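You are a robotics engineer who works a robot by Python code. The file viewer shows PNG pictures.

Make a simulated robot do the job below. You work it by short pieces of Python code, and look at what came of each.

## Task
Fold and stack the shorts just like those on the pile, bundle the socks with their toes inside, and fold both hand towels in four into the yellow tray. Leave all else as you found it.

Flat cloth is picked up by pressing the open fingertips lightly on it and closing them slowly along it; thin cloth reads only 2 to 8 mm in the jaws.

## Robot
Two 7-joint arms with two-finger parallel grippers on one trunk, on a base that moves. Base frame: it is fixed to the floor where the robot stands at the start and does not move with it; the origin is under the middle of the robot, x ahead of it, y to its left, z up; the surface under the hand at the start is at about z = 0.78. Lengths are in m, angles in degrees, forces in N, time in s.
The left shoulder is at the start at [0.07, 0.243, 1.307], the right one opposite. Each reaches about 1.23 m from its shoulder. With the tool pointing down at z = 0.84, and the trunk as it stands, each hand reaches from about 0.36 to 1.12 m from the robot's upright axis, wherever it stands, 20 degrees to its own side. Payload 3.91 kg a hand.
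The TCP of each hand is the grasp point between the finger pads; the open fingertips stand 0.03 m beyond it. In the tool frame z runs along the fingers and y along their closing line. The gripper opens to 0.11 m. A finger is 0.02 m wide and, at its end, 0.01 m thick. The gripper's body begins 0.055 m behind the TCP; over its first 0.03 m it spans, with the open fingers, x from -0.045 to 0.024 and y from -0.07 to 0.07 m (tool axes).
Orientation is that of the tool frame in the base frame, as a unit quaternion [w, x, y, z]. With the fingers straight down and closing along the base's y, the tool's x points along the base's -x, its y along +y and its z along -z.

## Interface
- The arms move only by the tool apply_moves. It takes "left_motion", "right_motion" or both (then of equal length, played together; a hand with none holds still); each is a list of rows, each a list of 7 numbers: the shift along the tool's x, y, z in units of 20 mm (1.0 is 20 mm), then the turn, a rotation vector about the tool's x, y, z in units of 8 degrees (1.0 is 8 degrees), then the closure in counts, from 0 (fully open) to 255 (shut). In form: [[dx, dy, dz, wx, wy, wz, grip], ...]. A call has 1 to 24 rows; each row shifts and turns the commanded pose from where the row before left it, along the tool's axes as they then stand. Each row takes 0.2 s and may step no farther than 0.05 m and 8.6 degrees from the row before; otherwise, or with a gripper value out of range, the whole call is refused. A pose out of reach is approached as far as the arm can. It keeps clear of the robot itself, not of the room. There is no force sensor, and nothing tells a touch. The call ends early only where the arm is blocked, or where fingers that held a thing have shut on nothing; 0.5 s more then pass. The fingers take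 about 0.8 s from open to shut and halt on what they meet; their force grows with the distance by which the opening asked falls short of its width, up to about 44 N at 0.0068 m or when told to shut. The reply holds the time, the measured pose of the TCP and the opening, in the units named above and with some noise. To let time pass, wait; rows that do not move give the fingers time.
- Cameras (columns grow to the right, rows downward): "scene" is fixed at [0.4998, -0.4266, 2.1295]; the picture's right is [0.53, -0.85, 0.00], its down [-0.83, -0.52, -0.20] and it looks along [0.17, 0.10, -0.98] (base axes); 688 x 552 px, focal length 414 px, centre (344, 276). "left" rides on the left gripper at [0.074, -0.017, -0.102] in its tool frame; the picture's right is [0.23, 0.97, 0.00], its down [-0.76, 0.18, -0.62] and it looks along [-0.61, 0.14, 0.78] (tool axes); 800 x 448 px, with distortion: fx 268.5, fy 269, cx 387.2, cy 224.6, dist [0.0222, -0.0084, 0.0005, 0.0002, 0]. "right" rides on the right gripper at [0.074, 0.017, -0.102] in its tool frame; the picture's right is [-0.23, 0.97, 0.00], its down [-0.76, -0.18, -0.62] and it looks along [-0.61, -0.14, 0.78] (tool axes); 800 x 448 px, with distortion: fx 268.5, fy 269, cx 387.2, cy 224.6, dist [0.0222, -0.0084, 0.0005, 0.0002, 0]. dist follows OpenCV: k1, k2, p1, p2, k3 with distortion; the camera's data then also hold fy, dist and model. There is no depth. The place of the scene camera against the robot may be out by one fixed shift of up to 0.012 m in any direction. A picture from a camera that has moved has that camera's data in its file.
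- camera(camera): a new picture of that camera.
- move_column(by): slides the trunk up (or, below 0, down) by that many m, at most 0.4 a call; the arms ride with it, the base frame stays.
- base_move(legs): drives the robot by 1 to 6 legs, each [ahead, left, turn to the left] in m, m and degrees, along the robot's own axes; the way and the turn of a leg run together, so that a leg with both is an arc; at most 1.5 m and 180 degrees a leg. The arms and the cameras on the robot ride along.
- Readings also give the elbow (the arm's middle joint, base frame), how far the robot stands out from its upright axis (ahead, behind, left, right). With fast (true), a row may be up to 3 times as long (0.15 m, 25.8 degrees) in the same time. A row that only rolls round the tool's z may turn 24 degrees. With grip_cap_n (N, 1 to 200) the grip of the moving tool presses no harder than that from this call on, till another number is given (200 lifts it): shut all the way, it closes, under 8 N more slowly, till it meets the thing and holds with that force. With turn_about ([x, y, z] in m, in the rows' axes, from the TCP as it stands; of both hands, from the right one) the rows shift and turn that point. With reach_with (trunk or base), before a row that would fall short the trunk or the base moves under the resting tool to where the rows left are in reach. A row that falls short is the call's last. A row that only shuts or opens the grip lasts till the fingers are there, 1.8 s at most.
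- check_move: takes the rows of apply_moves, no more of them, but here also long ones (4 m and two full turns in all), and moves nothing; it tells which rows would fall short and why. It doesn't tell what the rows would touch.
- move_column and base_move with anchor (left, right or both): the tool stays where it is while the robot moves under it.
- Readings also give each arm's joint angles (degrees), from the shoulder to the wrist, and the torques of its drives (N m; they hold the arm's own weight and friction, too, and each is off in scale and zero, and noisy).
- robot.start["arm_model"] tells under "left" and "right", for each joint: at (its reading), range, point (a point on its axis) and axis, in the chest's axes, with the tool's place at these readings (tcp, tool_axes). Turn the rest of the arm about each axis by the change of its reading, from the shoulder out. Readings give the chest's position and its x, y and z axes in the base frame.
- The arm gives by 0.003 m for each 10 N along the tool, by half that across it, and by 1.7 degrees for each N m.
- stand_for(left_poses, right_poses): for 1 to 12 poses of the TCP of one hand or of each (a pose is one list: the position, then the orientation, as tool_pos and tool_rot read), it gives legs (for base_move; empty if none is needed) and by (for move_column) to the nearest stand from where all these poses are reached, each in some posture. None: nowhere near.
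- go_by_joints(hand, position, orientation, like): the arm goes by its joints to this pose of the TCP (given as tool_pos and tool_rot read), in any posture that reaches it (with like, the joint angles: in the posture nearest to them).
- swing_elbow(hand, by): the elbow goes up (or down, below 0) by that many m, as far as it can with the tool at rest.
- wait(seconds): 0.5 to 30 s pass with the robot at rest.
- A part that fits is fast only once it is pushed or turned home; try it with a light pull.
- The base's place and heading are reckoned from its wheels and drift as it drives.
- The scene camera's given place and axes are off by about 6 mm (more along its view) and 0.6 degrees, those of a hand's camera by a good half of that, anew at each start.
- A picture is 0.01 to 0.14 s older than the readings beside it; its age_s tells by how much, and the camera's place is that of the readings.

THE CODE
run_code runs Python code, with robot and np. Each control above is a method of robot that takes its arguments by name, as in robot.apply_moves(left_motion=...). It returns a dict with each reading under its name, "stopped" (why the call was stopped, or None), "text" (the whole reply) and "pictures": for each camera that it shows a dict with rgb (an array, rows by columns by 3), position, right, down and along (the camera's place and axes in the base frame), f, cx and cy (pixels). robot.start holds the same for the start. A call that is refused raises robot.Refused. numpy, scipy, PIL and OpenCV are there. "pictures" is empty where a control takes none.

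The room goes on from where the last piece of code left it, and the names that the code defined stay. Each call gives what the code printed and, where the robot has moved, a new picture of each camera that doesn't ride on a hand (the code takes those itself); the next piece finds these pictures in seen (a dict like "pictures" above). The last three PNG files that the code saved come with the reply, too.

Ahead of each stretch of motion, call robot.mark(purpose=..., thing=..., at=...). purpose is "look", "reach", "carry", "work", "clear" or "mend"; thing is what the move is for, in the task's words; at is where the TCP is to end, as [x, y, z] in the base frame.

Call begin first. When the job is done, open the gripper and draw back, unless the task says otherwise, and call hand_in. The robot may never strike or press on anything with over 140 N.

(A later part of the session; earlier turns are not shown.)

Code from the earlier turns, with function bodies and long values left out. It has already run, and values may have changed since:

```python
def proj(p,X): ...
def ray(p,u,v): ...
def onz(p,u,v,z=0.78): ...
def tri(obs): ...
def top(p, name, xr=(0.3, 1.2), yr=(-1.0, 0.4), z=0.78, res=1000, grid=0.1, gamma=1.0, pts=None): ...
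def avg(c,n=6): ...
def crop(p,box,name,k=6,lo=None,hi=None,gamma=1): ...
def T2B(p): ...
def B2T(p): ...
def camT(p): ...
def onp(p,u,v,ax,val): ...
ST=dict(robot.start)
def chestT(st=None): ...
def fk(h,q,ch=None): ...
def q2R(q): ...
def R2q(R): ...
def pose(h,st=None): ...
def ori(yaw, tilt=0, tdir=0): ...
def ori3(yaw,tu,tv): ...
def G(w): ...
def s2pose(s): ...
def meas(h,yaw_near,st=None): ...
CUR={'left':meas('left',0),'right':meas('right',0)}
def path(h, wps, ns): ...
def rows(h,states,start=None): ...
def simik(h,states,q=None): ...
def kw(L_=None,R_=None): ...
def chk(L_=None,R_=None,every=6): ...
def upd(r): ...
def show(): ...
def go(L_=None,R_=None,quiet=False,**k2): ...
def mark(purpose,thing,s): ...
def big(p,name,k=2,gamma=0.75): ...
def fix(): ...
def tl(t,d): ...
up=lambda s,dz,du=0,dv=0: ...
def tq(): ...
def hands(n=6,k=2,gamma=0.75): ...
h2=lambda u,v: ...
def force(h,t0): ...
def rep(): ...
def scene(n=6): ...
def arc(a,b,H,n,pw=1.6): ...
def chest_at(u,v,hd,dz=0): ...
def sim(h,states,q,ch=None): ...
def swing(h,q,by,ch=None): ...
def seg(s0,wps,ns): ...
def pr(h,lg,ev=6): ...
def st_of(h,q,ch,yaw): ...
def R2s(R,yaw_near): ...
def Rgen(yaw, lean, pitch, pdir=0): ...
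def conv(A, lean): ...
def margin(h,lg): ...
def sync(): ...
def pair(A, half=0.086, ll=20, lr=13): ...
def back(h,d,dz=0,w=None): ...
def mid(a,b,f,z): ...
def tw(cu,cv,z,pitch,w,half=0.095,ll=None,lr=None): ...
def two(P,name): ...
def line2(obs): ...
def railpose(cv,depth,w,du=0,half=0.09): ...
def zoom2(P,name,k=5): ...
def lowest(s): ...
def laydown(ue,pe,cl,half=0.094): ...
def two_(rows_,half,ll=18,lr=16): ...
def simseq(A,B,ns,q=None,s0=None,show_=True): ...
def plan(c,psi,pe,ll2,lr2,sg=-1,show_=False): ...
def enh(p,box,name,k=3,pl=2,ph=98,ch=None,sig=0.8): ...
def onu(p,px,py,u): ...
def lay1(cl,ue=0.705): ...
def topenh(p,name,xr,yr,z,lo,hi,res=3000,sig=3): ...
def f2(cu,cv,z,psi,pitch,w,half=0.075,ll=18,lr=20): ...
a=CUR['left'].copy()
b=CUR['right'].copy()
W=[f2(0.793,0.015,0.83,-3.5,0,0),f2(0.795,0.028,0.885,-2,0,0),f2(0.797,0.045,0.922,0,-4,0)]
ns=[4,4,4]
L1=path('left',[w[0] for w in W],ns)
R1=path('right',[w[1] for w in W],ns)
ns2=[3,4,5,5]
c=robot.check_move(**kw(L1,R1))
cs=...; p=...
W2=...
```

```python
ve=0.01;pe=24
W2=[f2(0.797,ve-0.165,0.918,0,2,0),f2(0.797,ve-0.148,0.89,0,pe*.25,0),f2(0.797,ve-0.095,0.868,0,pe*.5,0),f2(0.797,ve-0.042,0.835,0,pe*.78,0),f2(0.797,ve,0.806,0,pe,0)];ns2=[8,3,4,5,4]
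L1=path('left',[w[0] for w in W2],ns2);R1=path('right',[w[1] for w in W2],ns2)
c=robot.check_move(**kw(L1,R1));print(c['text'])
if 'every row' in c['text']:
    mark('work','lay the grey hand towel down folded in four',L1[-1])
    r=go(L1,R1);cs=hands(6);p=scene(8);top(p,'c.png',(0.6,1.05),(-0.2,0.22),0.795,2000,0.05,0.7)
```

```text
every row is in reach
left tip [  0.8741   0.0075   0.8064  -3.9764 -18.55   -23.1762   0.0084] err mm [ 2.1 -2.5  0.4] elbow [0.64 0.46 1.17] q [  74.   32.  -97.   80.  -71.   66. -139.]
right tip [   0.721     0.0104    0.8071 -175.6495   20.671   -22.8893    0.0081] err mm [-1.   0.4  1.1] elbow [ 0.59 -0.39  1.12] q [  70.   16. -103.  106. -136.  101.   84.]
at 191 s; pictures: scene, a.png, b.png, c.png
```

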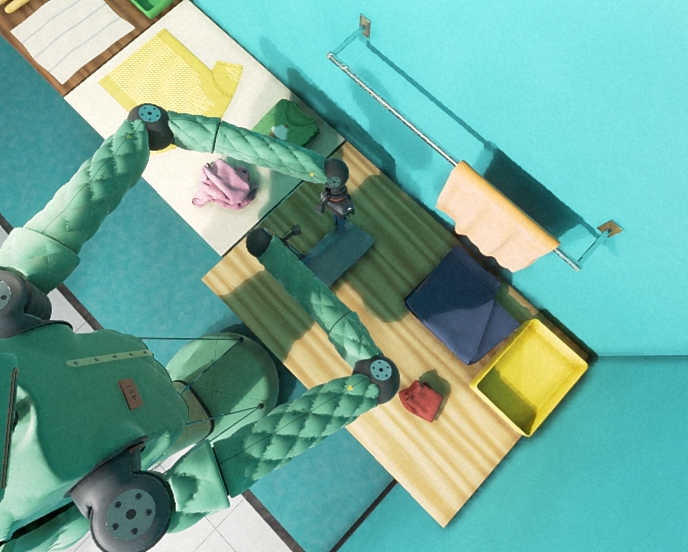

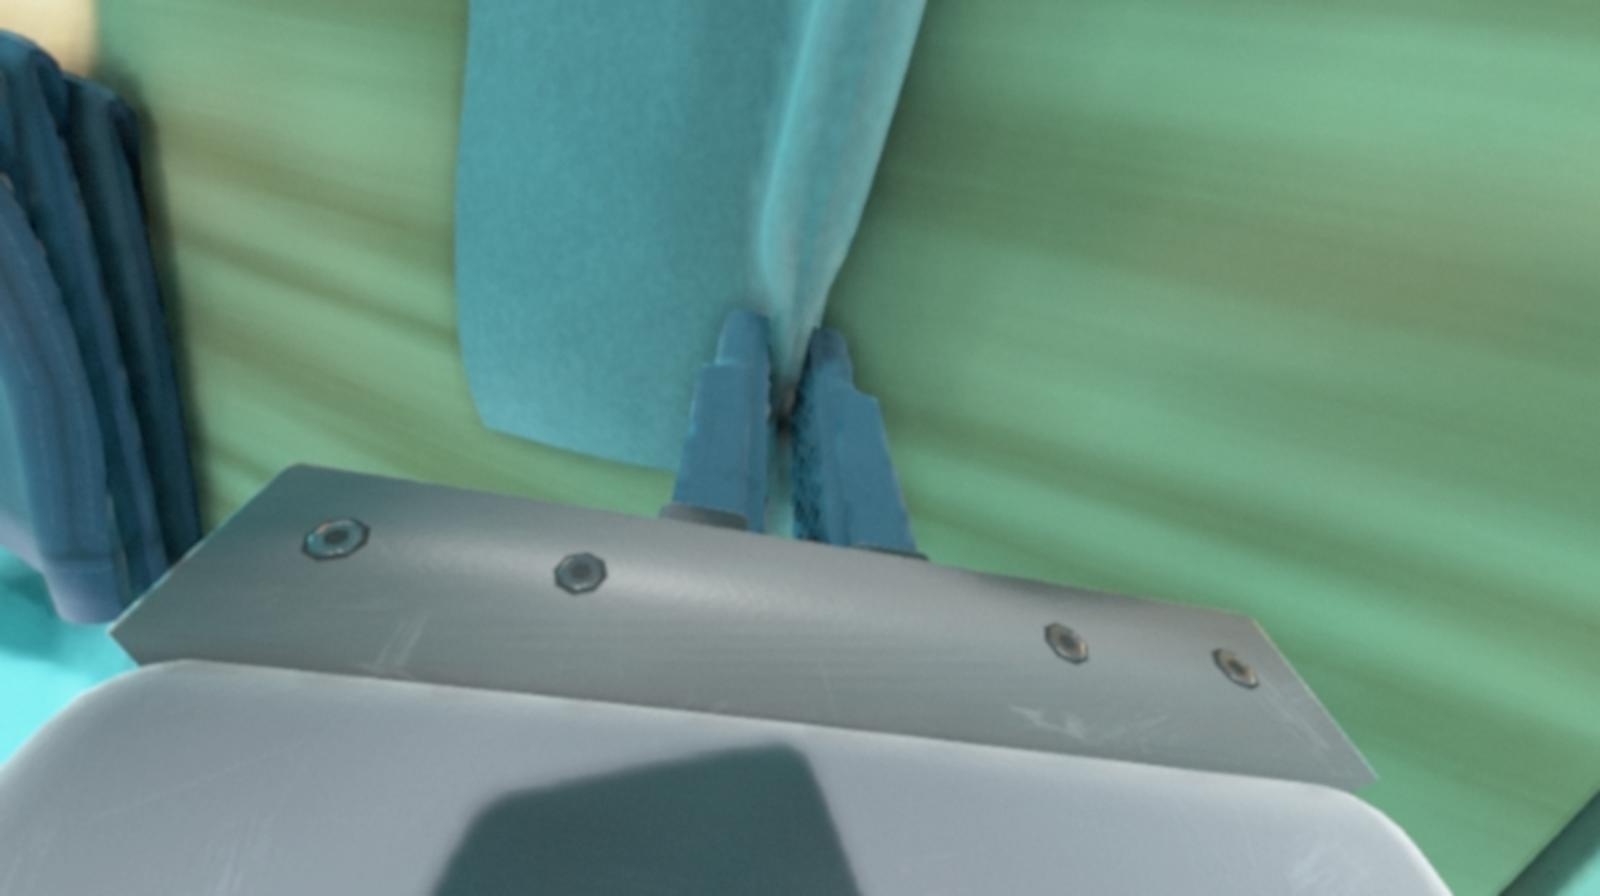

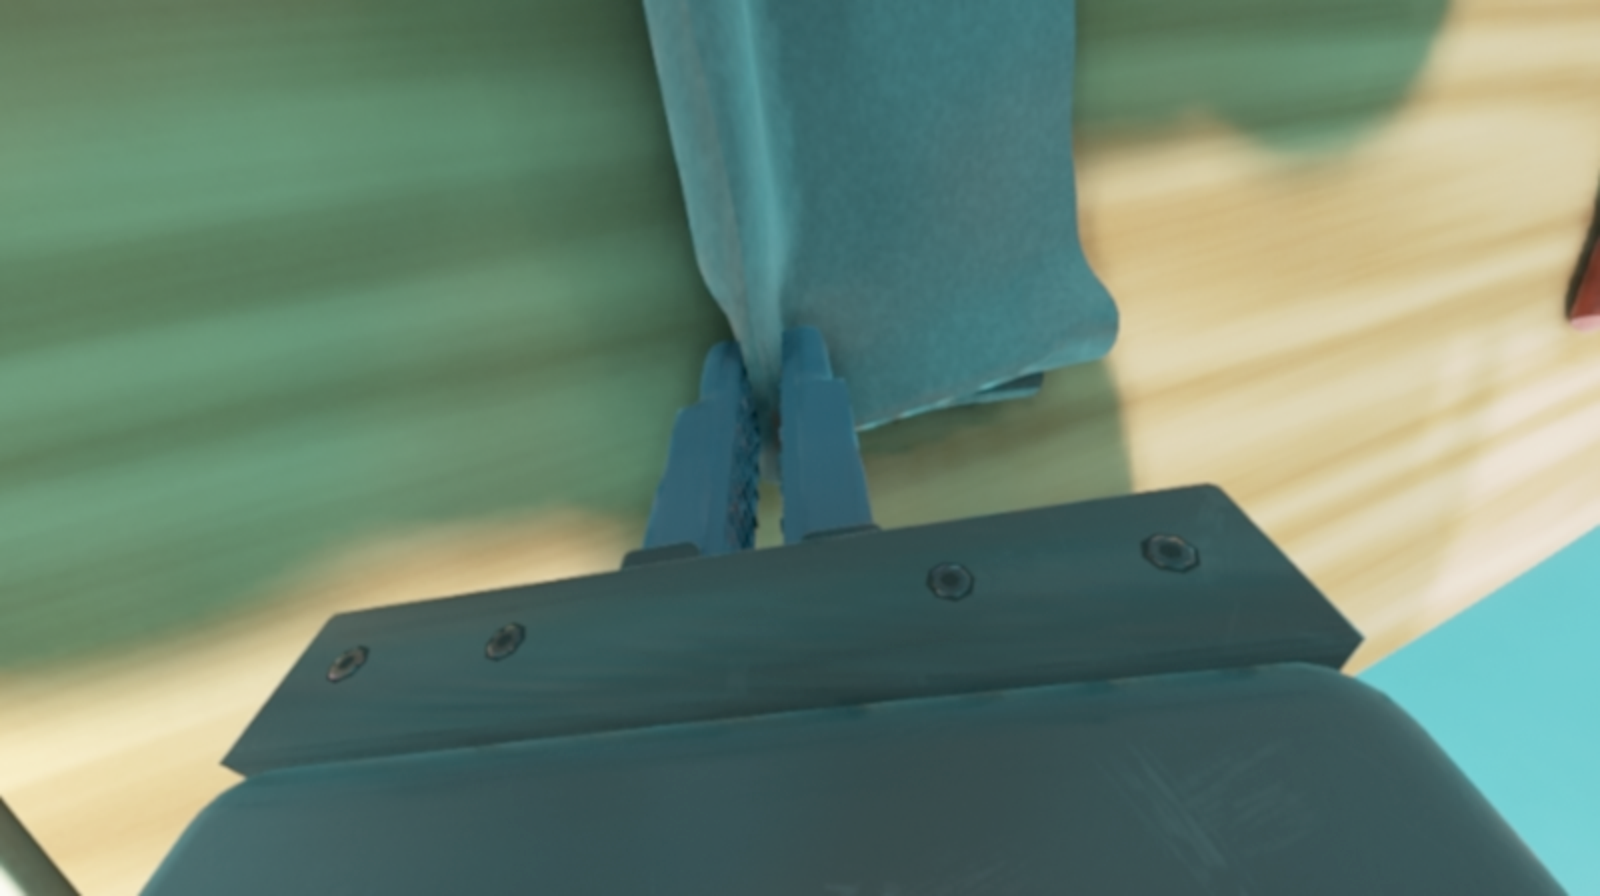

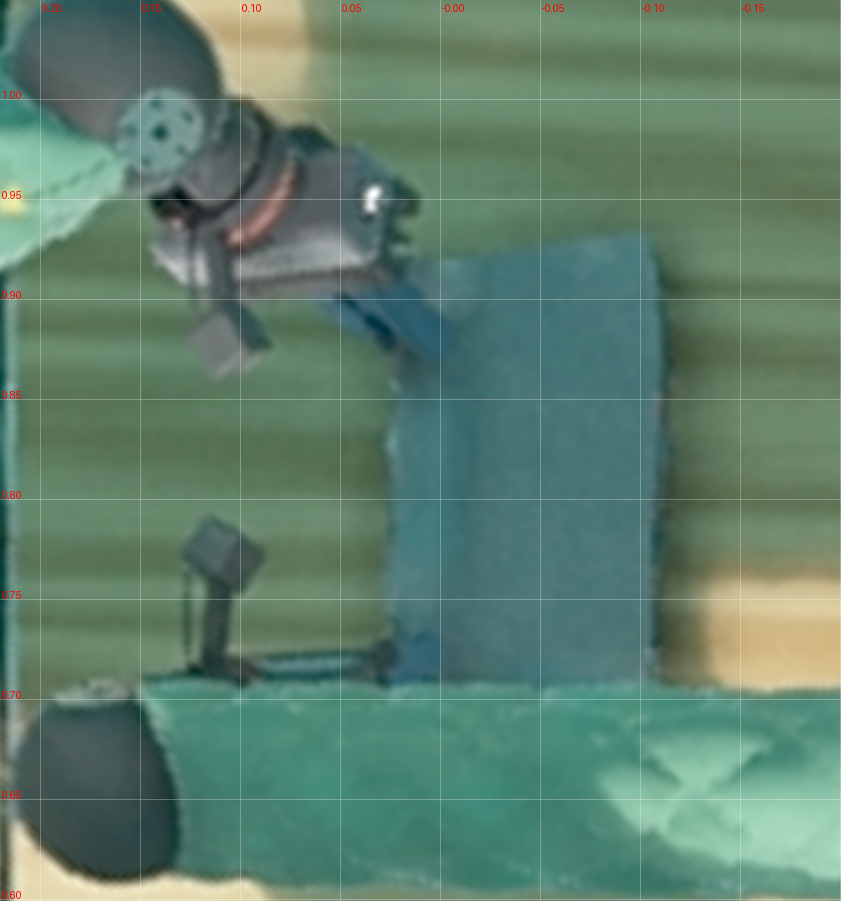

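```python
Wr=[f2(0.797,ve+0.008,0.806,0,23,0.024),f2(0.797,ve+0.04,0.808,0,19,0.034),f2(0.797,ve+0.05,0.84,3,14,0.04)]
A=[w[0] for w in Wr];B=[w[1] for w in Wr]
A+= [np.array([0.88,0.10,0.93,25,-8,-14,0.045]),np.array([0.89,0.13,1.03,60,8,-16,0.048])]
B+= [np.array([0.71,0.02,0.865,-140,17,-4,0.05]),np.array([0.695,-0.038,0.845,-90,12,0,0.056])]
ns=[3,3,3,7,8]
L1=path('left',A,ns);R1=path('right',B,ns)
chk(L1,R1,6)
```

```text
left_motion 24 max step 0.014498791315097832 5.074389897372617
right_motion 24 max step 0.014142665768799299 6.884653610529679
every row is in reach
left 5 [  75.   34.  -99.   80.  -73.   68. -138.] [0.64 0.48 1.17] 0.0
left 11 [  82.   37. -101.   87.  -75.   71. -120.] [0.64 0.51 1.23] 0.0
left 17 [  89.   43. -102.   95.  -81.   68.  -92.] [0.62 0.56 1.28] 0.0
left 23 [  94.   49. -102.  103.  -89.   63.  -60.] [0.59 0.6  1.32] 0.0
right 5 [  69.   14. -101.  104. -135.   97.   85.] [ 0.59 -0.37  1.11] 0.0
right 11 [  72.   19.  -99.  110. -131.   90.   73.] [ 0.59 -0.41  1.14] 0.0
right 17 [  78.   25. -103.  114. -124.   80.   38.] [ 0.58 -0.46  1.19] 0.0
right 23 [  83.   29. -111.  115. -120.   70.   -1.] [ 0.57 -0.5   1.23] 0.0
at 191 s; pictures: scene
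```

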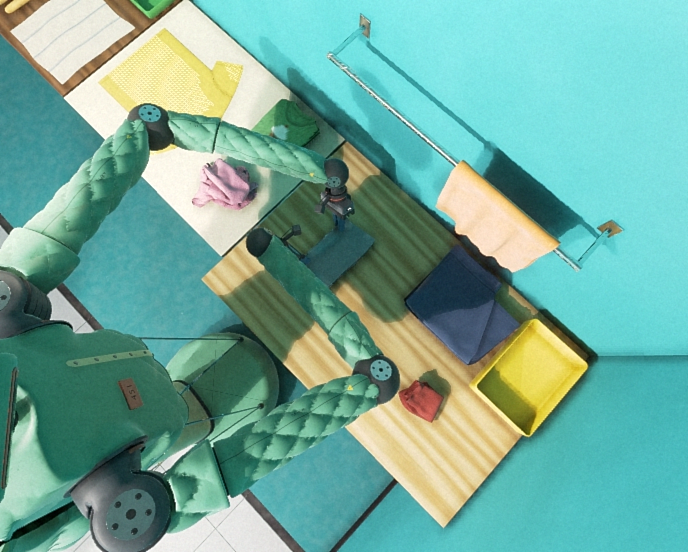

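```python
mark('reach','grey hand towel: near short edge',R1[-1])
r=go(L1,R1);cs=hands(6);p=scene(8);top(p,'c.png',(0.6,1.05),(-0.2,0.22),0.795,2000,0.05,0.7);
```

```text
left tip [  0.8914   0.1287   1.0306  59.9836   7.9693 -16.4003   0.0465] err mm [ 1.4 -1.3  0.6] elbow [0.57 0.6  1.33] q [  95.   49. -103.  104.  -88.   62.  -60.]
right tip [  0.6939  -0.0381   0.8463 -89.7241  12.2336   0.1934   0.0538] err mm [-1.1 -0.1  1.3] elbow [ 0.56 -0.51  1.23] q [  83.   29. -110.  116. -120.   71.   -1.]
at 196 s; pictures: scene, a.png, b.png, c.png
```

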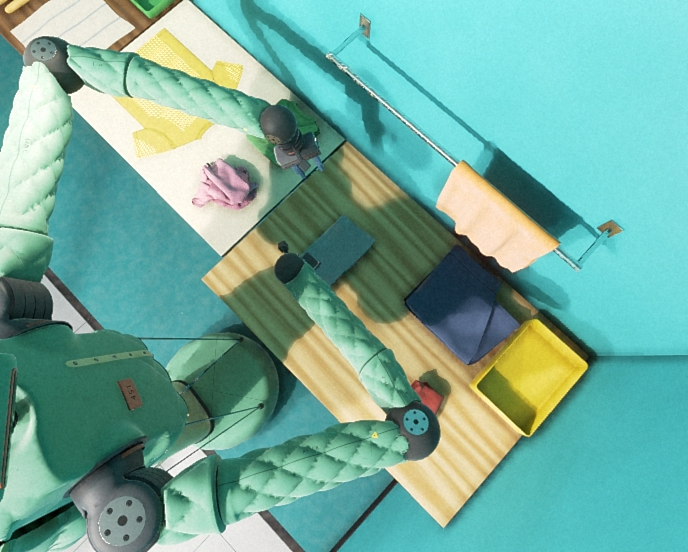

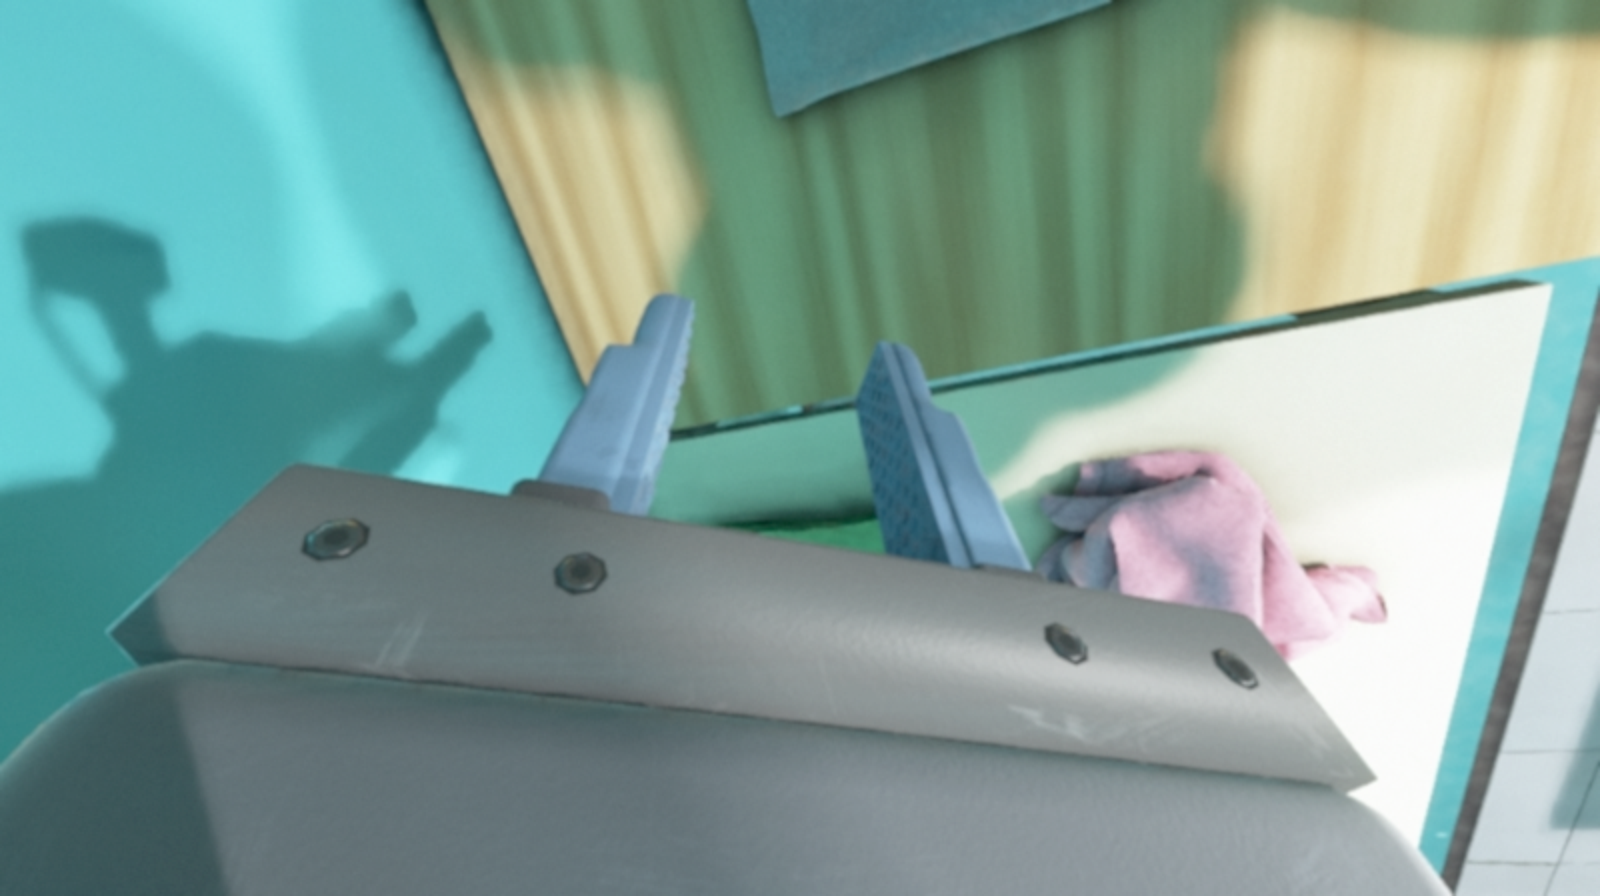

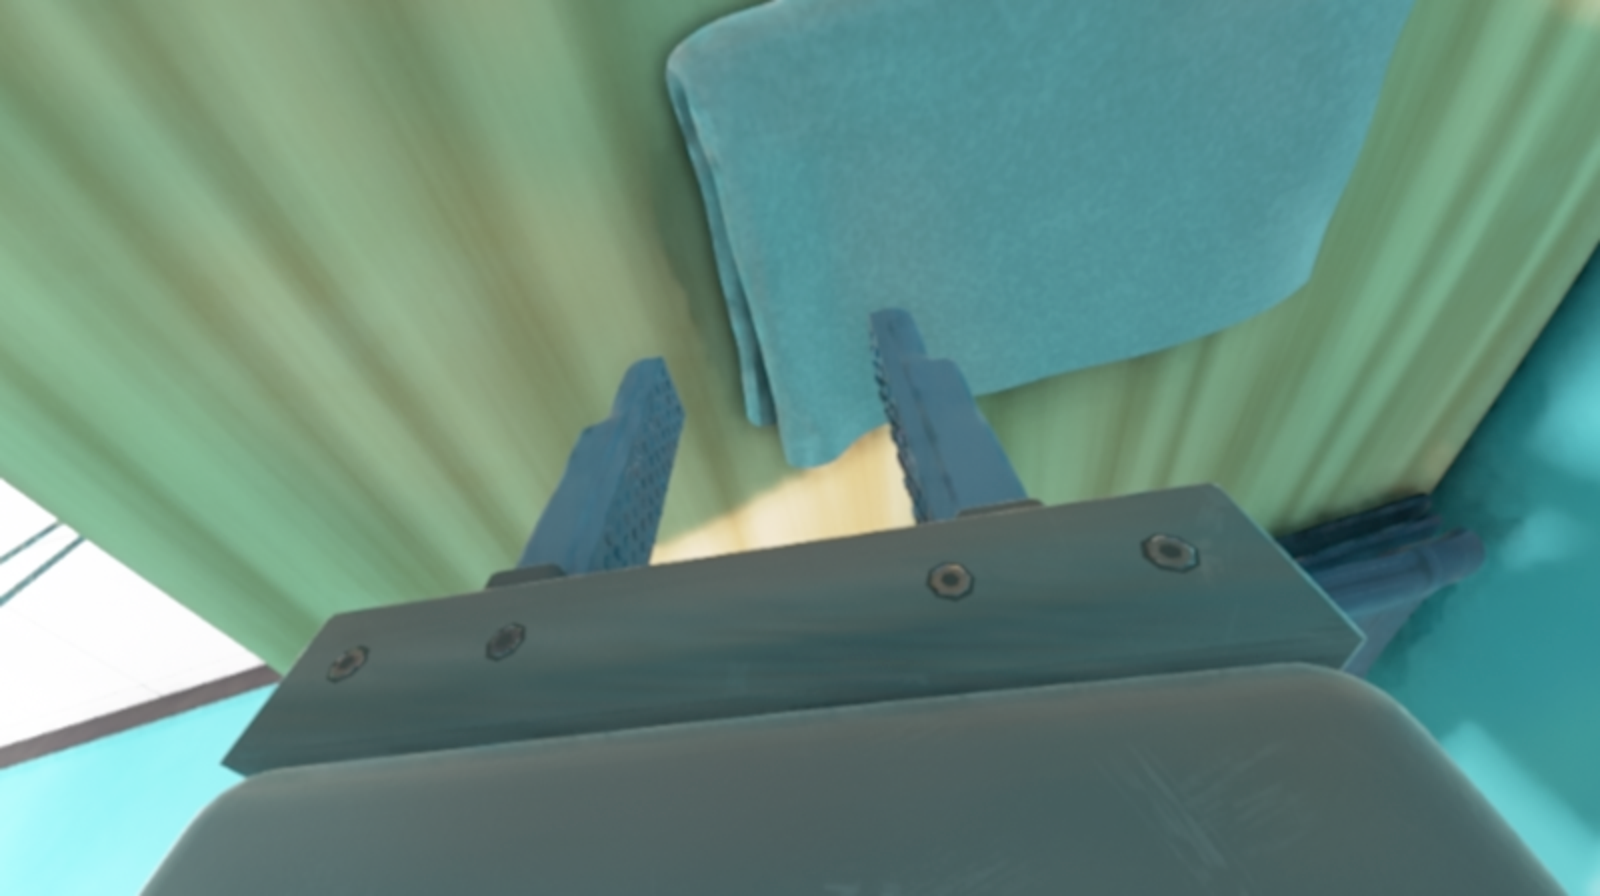

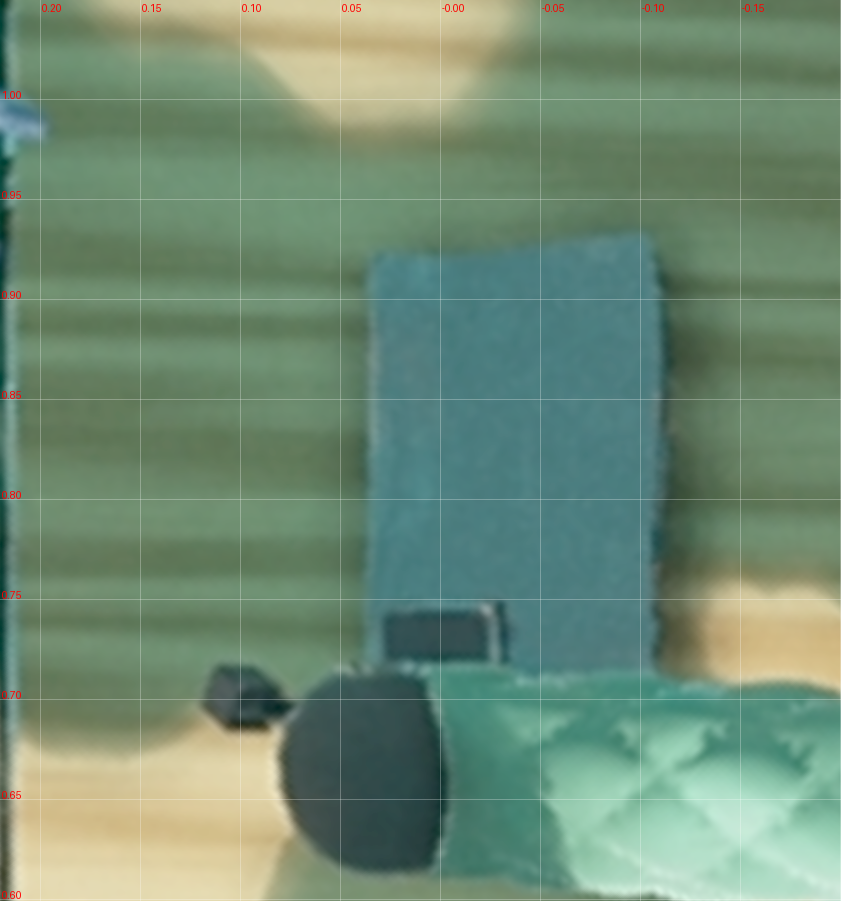

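```python
cr=cs['right'];print(cr['position'])
for z in (0.79,0.80,0.81):
    print(z,'top edge',[onz(cr,*h2(*q),z).round(3)[:2].tolist() for q in [(668,75),(705,160),(745,290),(790,460)]],'low',[onz(cr,*h2(*q),z).round(3)[:2].tolist() for q in [(700,195),(725,300),(750,422)]],'right',[onz(cr,*h2(*q),z).round(3)[:2].tolist() for q in [(880,430),(1100,365),(1310,280)]])
p=scene(16)
top(p,'a.png',(0.74,1.16),(-0.9,-0.58),0.86,2400,0.02,0.9)
top(p,'b.png',(0.74,1.16),(-0.9,-0.58),0.787,2400,0.02,0.9);
```

```text
[0.6828 0.0351 0.9799]
0.79 top edge [[0.69, 0.03], [0.694, 0.007], [0.696, -0.036], [0.695, -0.118]] low [[0.69, -0.002], [0.688, -0.038], [0.683, -0.092]] right [[0.738, -0.117], [0.845, -0.12], [0.944, -0.109]]
0.8 top edge [[0.69, 0.03], [0.694, 0.008], [0.695, -0.033], [0.694, -0.11]] low [[0.689, -0.0], [0.687, -0.034], [0.683, -0.085]] right [[0.735, -0.109], [0.836, -0.112], [0.93, -0.102]]
0.81 top edge [[0.69, 0.03], [0.693, 0.01], [0.694, -0.029], [0.694, -0.102]] low [[0.689, 0.002], [0.687, -0.03], [0.683, -0.078]] right [[0.732, -0.101], [0.828, -0.103], [0.916, -0.094]]
at 196 s; pictures: a.png, b.png
```

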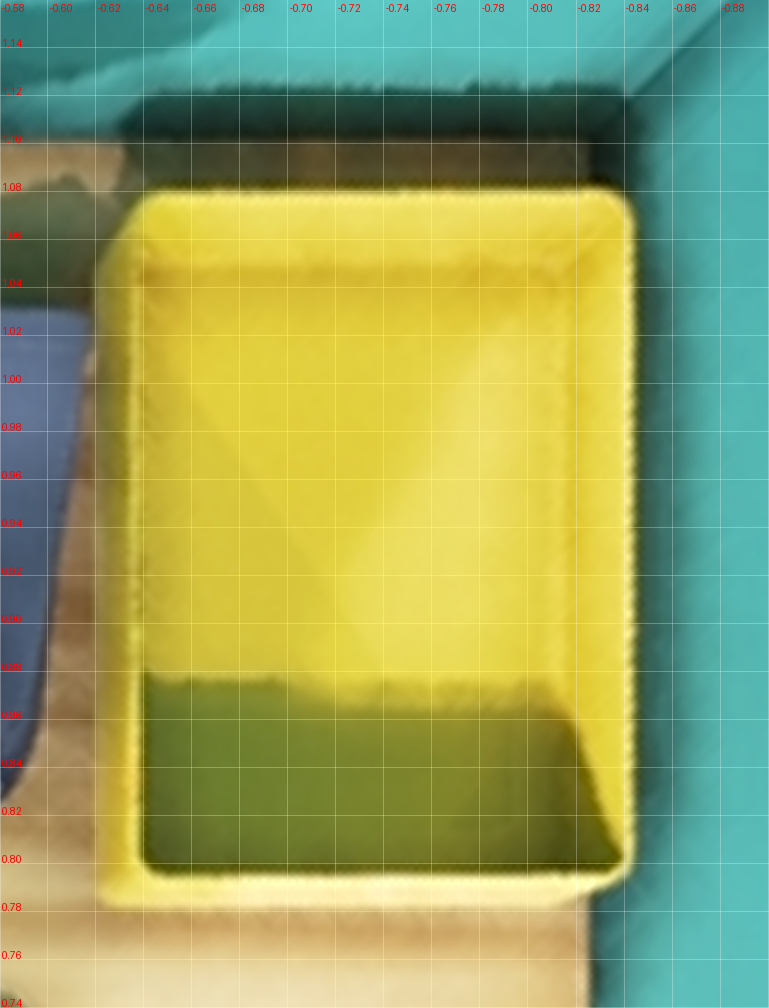

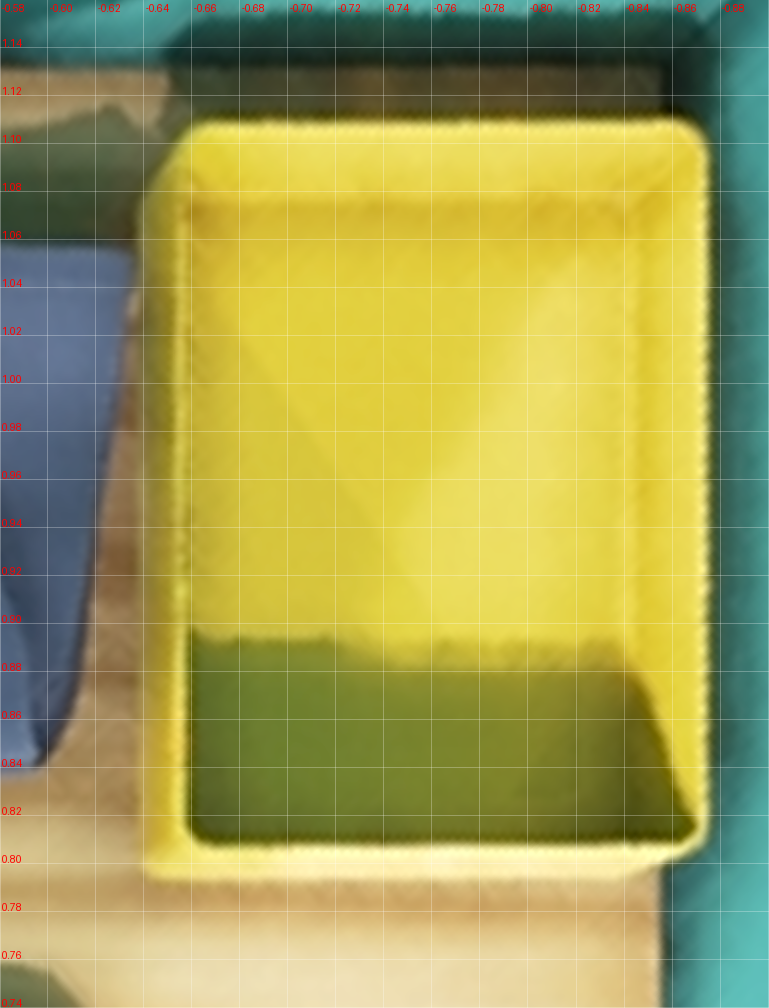

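```python
def S(u,v,z,p,w,yaw=-90,lean=0): return conv([[u,v,z,yaw,p,yaw+90,w]],lean)[0]
print(S(0.7,0,0.8,12,0.05),S(0.7,0,0.8,12,0.05,lean=10))
TV=-0.742
for yaw,lean in ((-90,0),(-90,-12)):
    Wc=[S(0.70,-0.037,0.788,9,0),S(0.717,-0.037,0.79,20,0),S(0.79,-0.05,0.97,14,0),S(0.83,-0.25,1.11,14,0),S(0.87,-0.55,1.13,14,0,yaw,lean/2),S(0.98,TV,1.11,16,0,yaw,lean),S(1.058,TV,1.04,16,0,yaw,lean),S(1.02,TV,0.98,14,0,yaw,lean),S(0.85,TV,0.808,0,0,yaw,lean),S(0.825,TV,0.808,-10,0,yaw,lean),S(0.84,TV,0.9,-5,0,yaw,lean)]
    nsc=[4,6,6,6,8,6,4,3,10,3,4]
    S_=seg(CUR['right'],Wc,nsc);lg=sim('right',S_,ST['right_joint angles']);print(margin('right',lg))
    for i in np.cumsum(nsc)-1: print('   ',S_[i][:4].round(2),lg[i][0].round(),lg[i][1].round(2),round(lg[i][2],3))
```

```text
[  0.7    0.     0.8  -90.    12.     0.     0.05] [  0.7      0.       0.8    -88.9463  11.8772  10.0729   0.05  ]
margin [69. 50. 34. 23. 31. 38. 63.] elbow zmin 1.19 vmin -0.71 err 0.000 maxdq 9
    [  0.7   -0.04   0.79 -90.  ] [  79.   27. -112.  110. -119.   68.   -4.] [ 0.57 -0.49  1.2 ] 0.0
    [  0.72  -0.04   0.79 -90.  ] [  79.   28. -113.  112. -133.   68.    3.] [ 0.57 -0.49  1.19] 0.0
    [  0.79  -0.05   0.97 -90.  ] [  91.   30. -105.  110. -108.   73.  -12.] [ 0.57 -0.51  1.31] 0.0
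    [  0.83  -0.25   1.11 -90.  ] [ 100.   47. -101.  109.  -96.   76.  -34.] [ 0.46 -0.63  1.37] 0.0
    [  0.87  -0.55   1.13 -90.  ] [ 101.   62. -101.   91.  -90.   75.  -67.] [ 0.34 -0.71  1.36] 0.0
    [  0.98  -0.74   1.11 -90.  ] [ 95.  52. -99.  53. -83.  72. -96.] [ 0.43 -0.66  1.34] 0.0
    [  1.06  -0.74   1.04 -90.  ] [  88.   36.  -96.   25.  -78.   70. -109.] [ 0.53 -0.56  1.29] 0.0
    [  1.02  -0.74   0.98 -90.  ] [  86.   43.  -98.   37.  -80.   67. -103.] [ 0.49 -0.6   1.27] 0.0
    [  0.85  -0.74   0.81 -90.  ] [  78.   55. -104.   57.  -82.   66.  -94.] [ 0.4  -0.67  1.23] 0.0
    [  0.82  -0.74   0.81 -90.  ] [  78.   53. -106.   54.  -81.   75.  -95.] [ 0.41 -0.66  1.23] 0.0
    [  0.84  -0.74   0.9  -90.  ] [  85.   57. -105.   61.  -83.   77.  -92.] [ 0.39 -0.68  1.27] 0.0
margin [68. 50. 34. 31. 31. 38. 77.] elbow zmin 1.19 vmin -0.70 err 0.000 maxdq 7
    [  0.7   -0.04   0.79 -90.  ] [  79.   27. -112.  110. -119.   68.   -4.] [ 0.57 -0.49  1.2 ] 0.0
    [  0.72  -0.04   0.79 -90.  ] [  79.   28. -113.  112. -133.   68.    3.] [ 0.57 -0.49  1.19] 0.0
    [  0.79  -0.05   0.97 -90.  ] [  91.   30. -105.  110. -108.   73.  -12.] [ 0.57 -0.51  1.31] 0.0
    [  0.83  -0.25   1.11 -90.  ] [ 100.   47. -101.  109.  -96.   76.  -34.] [ 0.46 -0.63  1.37] 0.0
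    [  0.87  -0.55   1.13 -90.74] [ 102.   61. -103.   93.  -96.   77.  -63.] [ 0.35 -0.7   1.36] 0.0
    [  0.98  -0.74   1.11 -91.69] [  97.   52. -103.   59.  -95.   71.  -86.] [ 0.42 -0.66  1.35] 0.0
    [  1.06  -0.74   1.04 -91.69] [  90.   39. -101.   37.  -91.   66.  -95.] [ 0.51 -0.58  1.3 ] 0.0
    [  1.02  -0.74   0.98 -91.48] [  88.   44. -103.   45.  -92.   64.  -90.] [ 0.48 -0.61  1.28] 0.0
    [  0.85  -0.74   0.81 -90.  ] [  81.   54. -109.   63.  -95.   65.  -83.] [ 0.4  -0.67  1.24] 0.0
    [  0.82  -0.74   0.81 -88.95] [  81.   53. -111.   60.  -93.   74.  -86.] [ 0.41 -0.66  1.24] 0.0
    [  0.84  -0.74   0.9  -89.47] [  88.   57. -109.   67.  -94.   76.  -84.] [ 0.39 -0.68  1.28] 0.0
at 196 s; pictures: none, as the robot has not moved
```

```python
def edgepinch(ui,v,zi,w,p):
    # inner finger's pad corner at (ui,zi)
    pr_=np.radians(p);return S(ui-w/2*np.cos(pr_),v,zi-w/2*np.sin(pr_),p,w)
t0={h:np.array(ST[h+'_joint torques']) for h in CUR}
PU,PV,PZ=0.723,-0.037,0.7905
s=edgepinch(PU,PV,PZ,0.05,8);print(s,lowest(s))
R1=path('right',[up(s,0.015),up(s,0.004),s],[3,2,2])
mark('reach','grey hand towel: near short edge',s)
r=go(None,R1);rep();cs=hands(4)
```

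```text
[  0.6982  -0.037    0.787  -90.       8.       0.       0.05  ] (np.float64(0.8615), np.float64(0.7821))
left tip [  0.8913   0.1287   1.0303  59.8775   7.9573 -16.4143   0.0465] err mm [ 1.3 -1.3  0.3] elbow [0.57 0.6  1.33] q [  95.   49. -103.  104.  -88.   62.  -60.]
right tip [  0.697   -0.0365   0.7893 -89.7627   7.9173  -0.0347   0.051 ] err mm [-1.2  0.5  2.3] elbow [ 0.56 -0.49  1.2 ] q [  79.   27. -111.  111. -119.   69.   -4.]
left cmd z 1.0300 meas z 1.0303 err [ 1.3 -1.3  0.3] F [-0.7 -0.  -0.5] w 0.0465
right cmd z 0.7870 meas z 0.7893 err [-1.2  0.5  2.3] F [1.  2.3 0.1] w 0.051
at 198 s; pictures: scene, a.png, b.png
```

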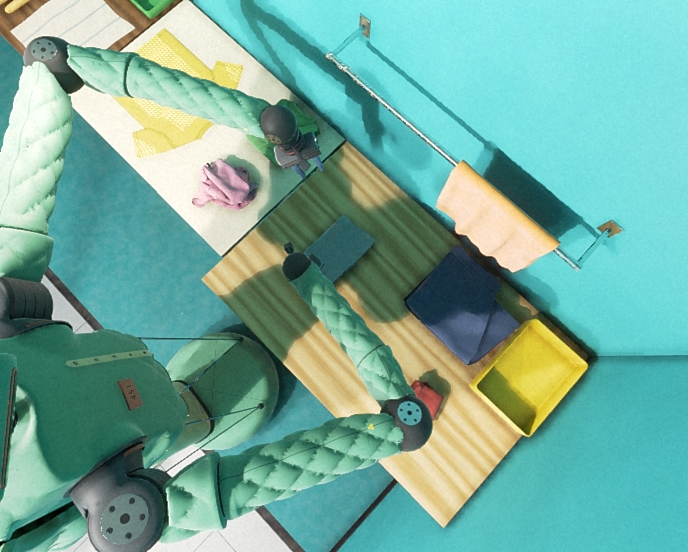

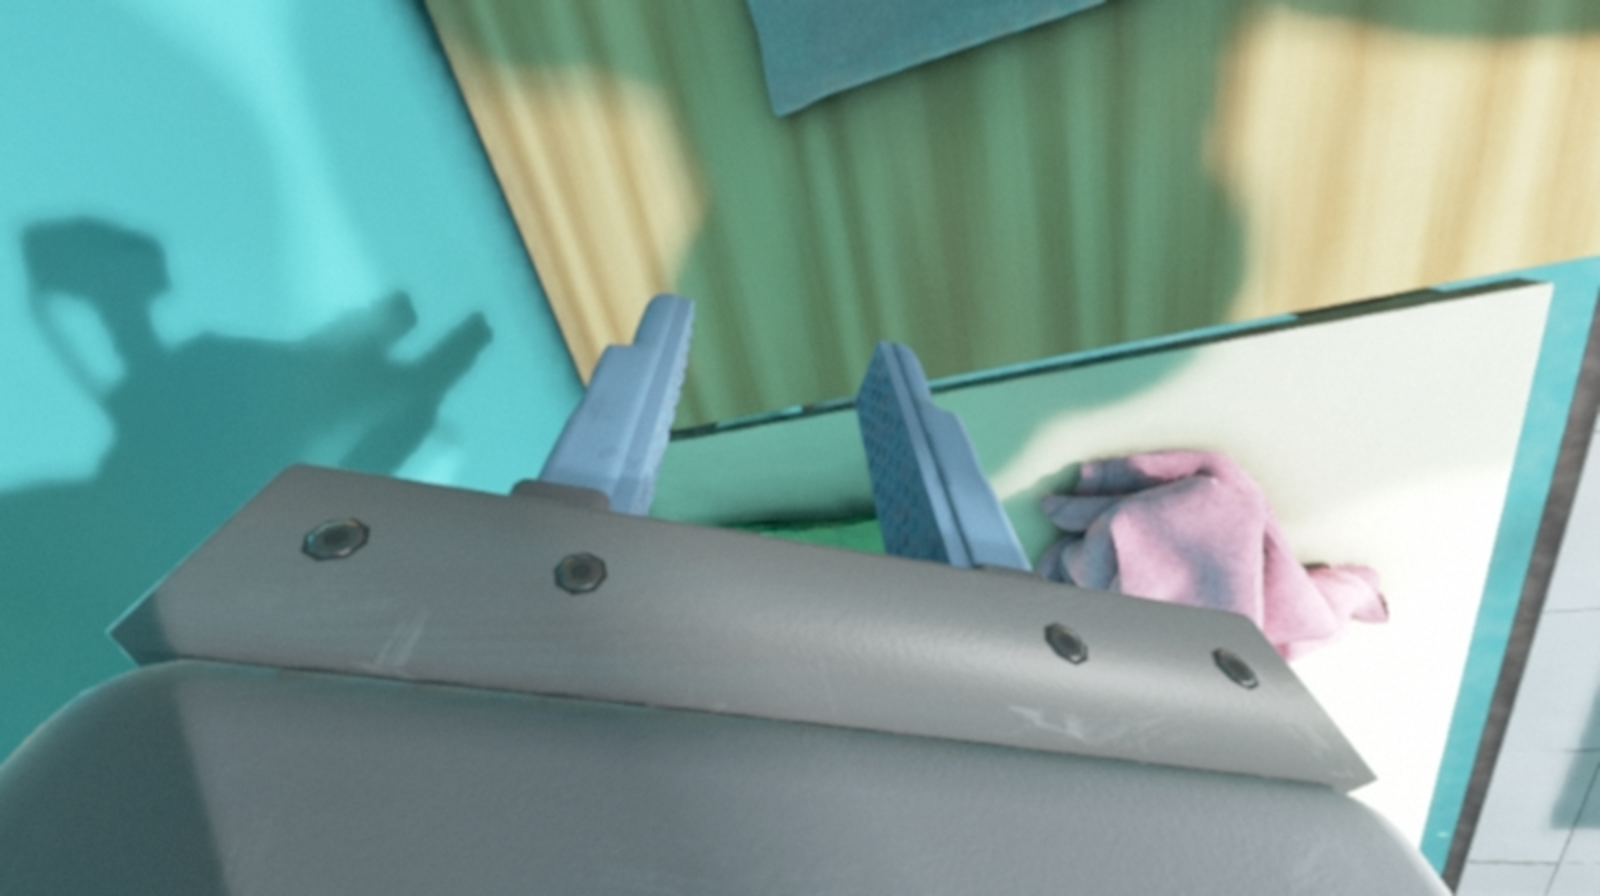

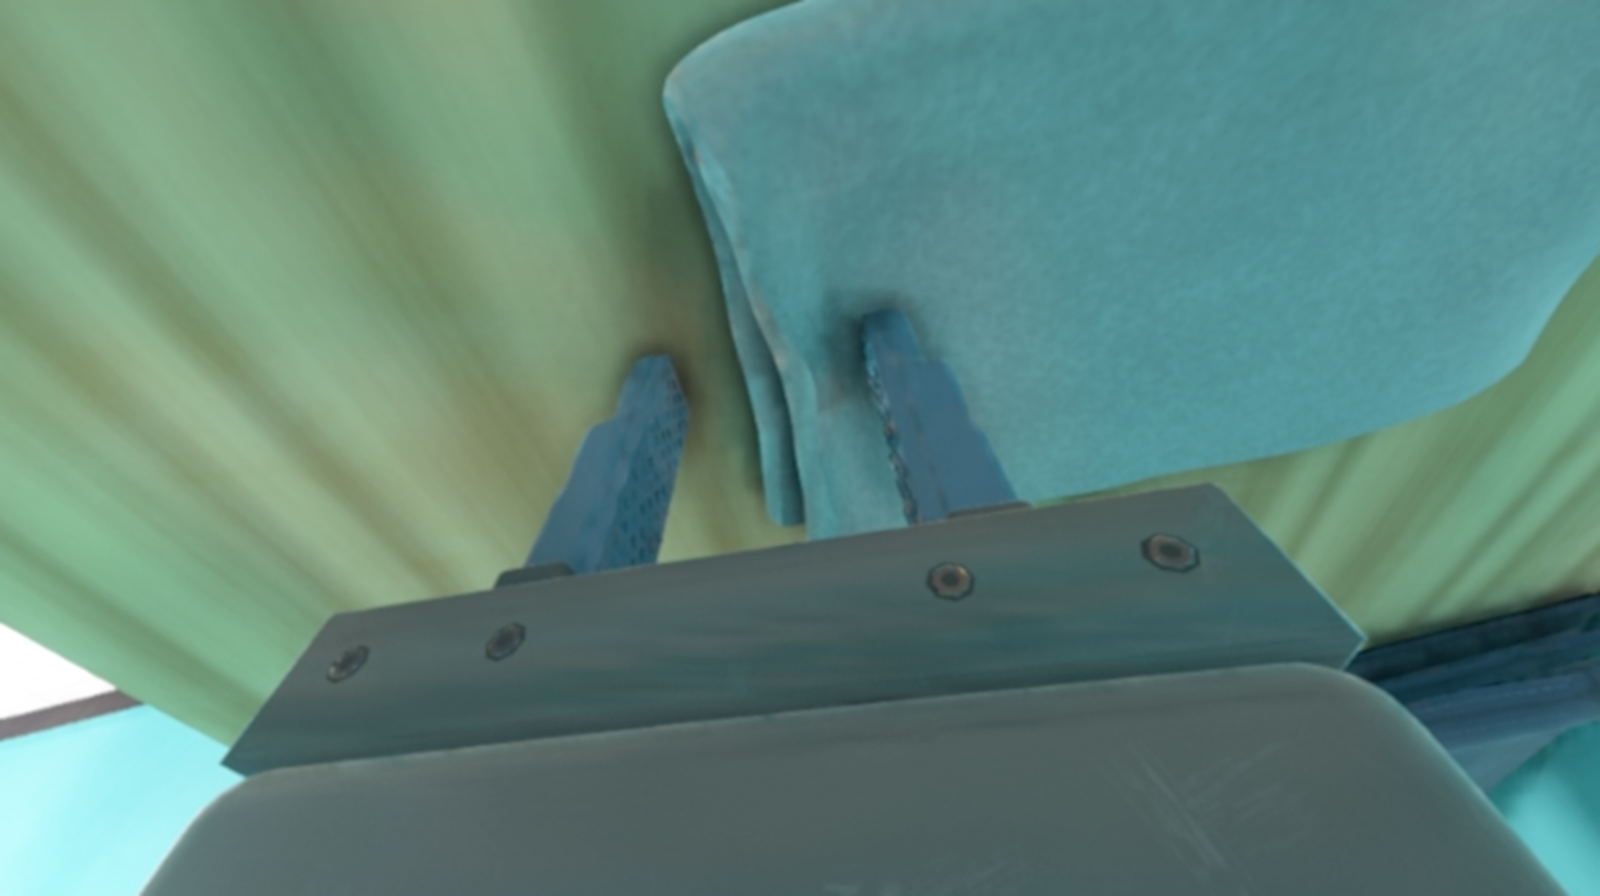

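```python
def edgeclose(PU,PV,PZ):
    ws=[0.045,0.04,0.035,0.03,0.025,0.02,0.016,0.012,0.008,0.004,0.0]
    ps=[9,10,11,12.5,14,15.5,17,18,19,19,19]
    out=[]
    for w,p_ in zip(ws,ps):
        s=edgepinch(PU,PV,PZ,max(w+0.003,0.01),p_);s[6]=w;out.append(s)
    return np.array(out)
R1=edgeclose(PU,PV,0.7898);print([lowest(np.r_[s[:6],max(s[6]+.003,.01)])[1] for s in R1])
mark('work','pinch the folded grey towel by its near edge',R1[-1])
r=go(None,R1);rep();cr=camT(avg('right',6));big(cr,'b.png',2,0.75)
```

```text
[np.float64(0.7807), np.float64(0.7806), np.float64(0.7806), np.float64(0.7805), np.float64(0.7806), np.float64(0.781), np.float64(0.7813), np.float64(0.7821), np.float64(0.783), np.float64(0.7833), np.float64(0.7833)]
left tip [  0.8913   0.1287   1.0303  59.8775   7.9573 -16.4143   0.0465] err mm [ 1.3 -1.3  0.3] elbow [0.58 0.6  1.33] q [  95.   49. -103.  104.  -88.   62.  -60.]
right tip [  0.7164  -0.0357   0.792  -89.9727  18.62     0.3577   0.0087] err mm [-1.9  1.3  3.8] elbow [ 0.56 -0.5   1.2 ] q [  79.   28. -112.  113. -132.   68.    2.]
left cmd z 1.0300 meas z 1.0303 err [ 1.3 -1.3  0.3] F [-0.9  0.5  0.8] w 0.0465
right cmd z 0.7882 meas z 0.7920 err [-1.9  1.3  3.8] F [-0.6  1.9  5.6] w 0.0087
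at 205 s; pictures: scene, b.png
```

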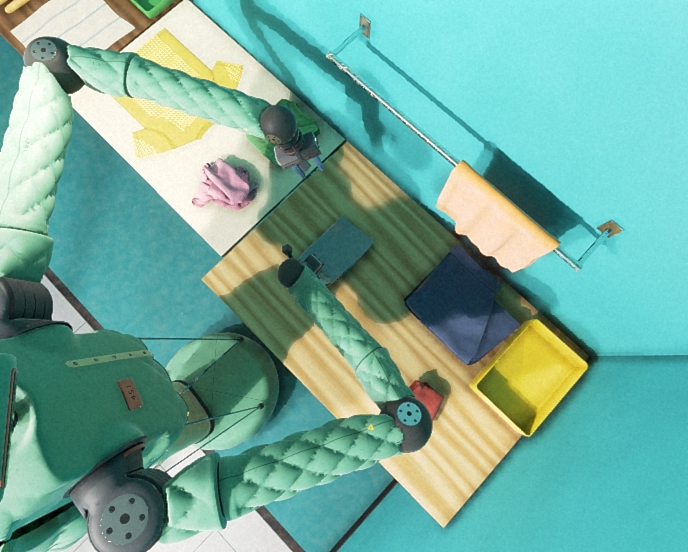

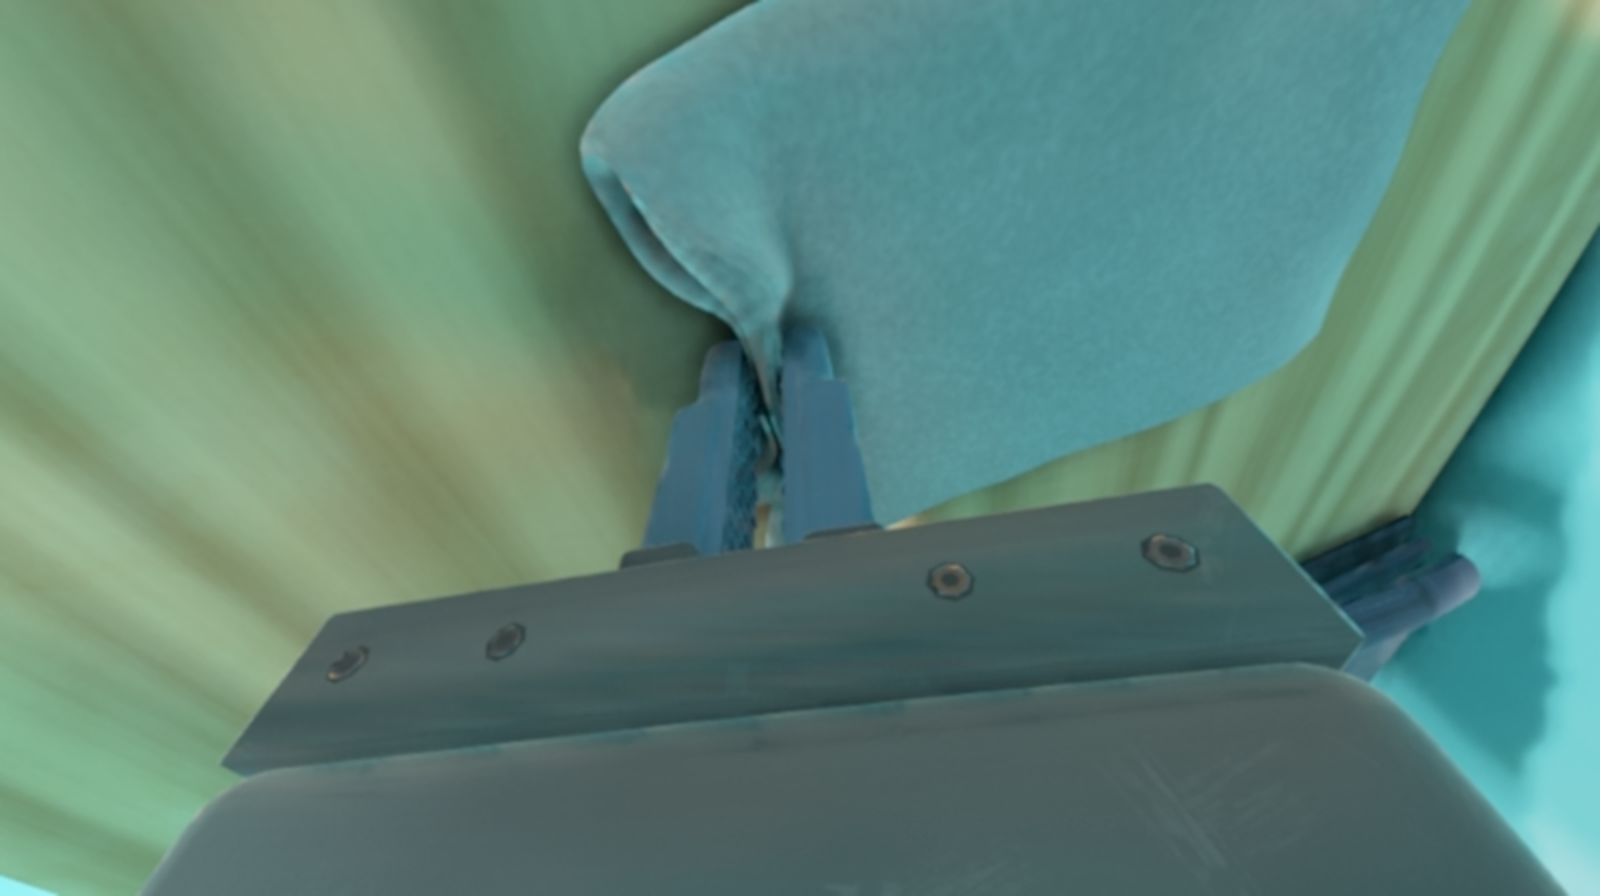

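```python
B=[S(0.725,-0.037,0.83,19,0),S(0.775,-0.04,0.94,17,0),S(0.81,-0.08,1.05,14,0),S(0.83,-0.22,1.11,13,0),S(0.86,-0.42,1.125,13,0)];ns=[3,5,5,5,6]
R1=path('right',B,ns)
L1=path('left',[np.array([0.90,0.14,1.17,75,14,-18,0.048]),tw(0.92,0.0,1.30,22,0.048,0.09)[0]],[12,12])
c=robot.check_move(**kw(L1,R1));print(c['text']);chk(L1,R1,0)
if 'every row' in c['text']:
    mark('carry','folded grey hand towel to the yellow tray',R1[-1])
    r=go(L1,R1);cr=camT(avg('right',6));big(cr,'b.png',2,0.75);p=scene(8);crop(p,(380,250,540,410),'c.png',6,gamma=0.7)
```

```text
every row is in reach
left_motion 24 max step 0.012381901480120283 1.4312614484463926
right_motion 24 max step 0.03618507222309544 0.7007999999999963
every row is in reach
left tip [  0.9203   0.0881   1.3012  86.4363  21.2853 -18.7545   0.0465] err mm [ 0.3 -1.9  1.2] elbow [0.57 0.58 1.44] q [110.  47. -95. 103. -85.  70. -30.]
right tip [  0.8599  -0.4214   1.125  -90.1382  12.753   -0.1227   0.0081] err mm [-0.1 -1.4  0. ] elbow [ 0.38 -0.69  1.36] q [100.  57. -99. 101. -93.  78. -52.]
at 212 s; pictures: scene, b.png, c.png
```

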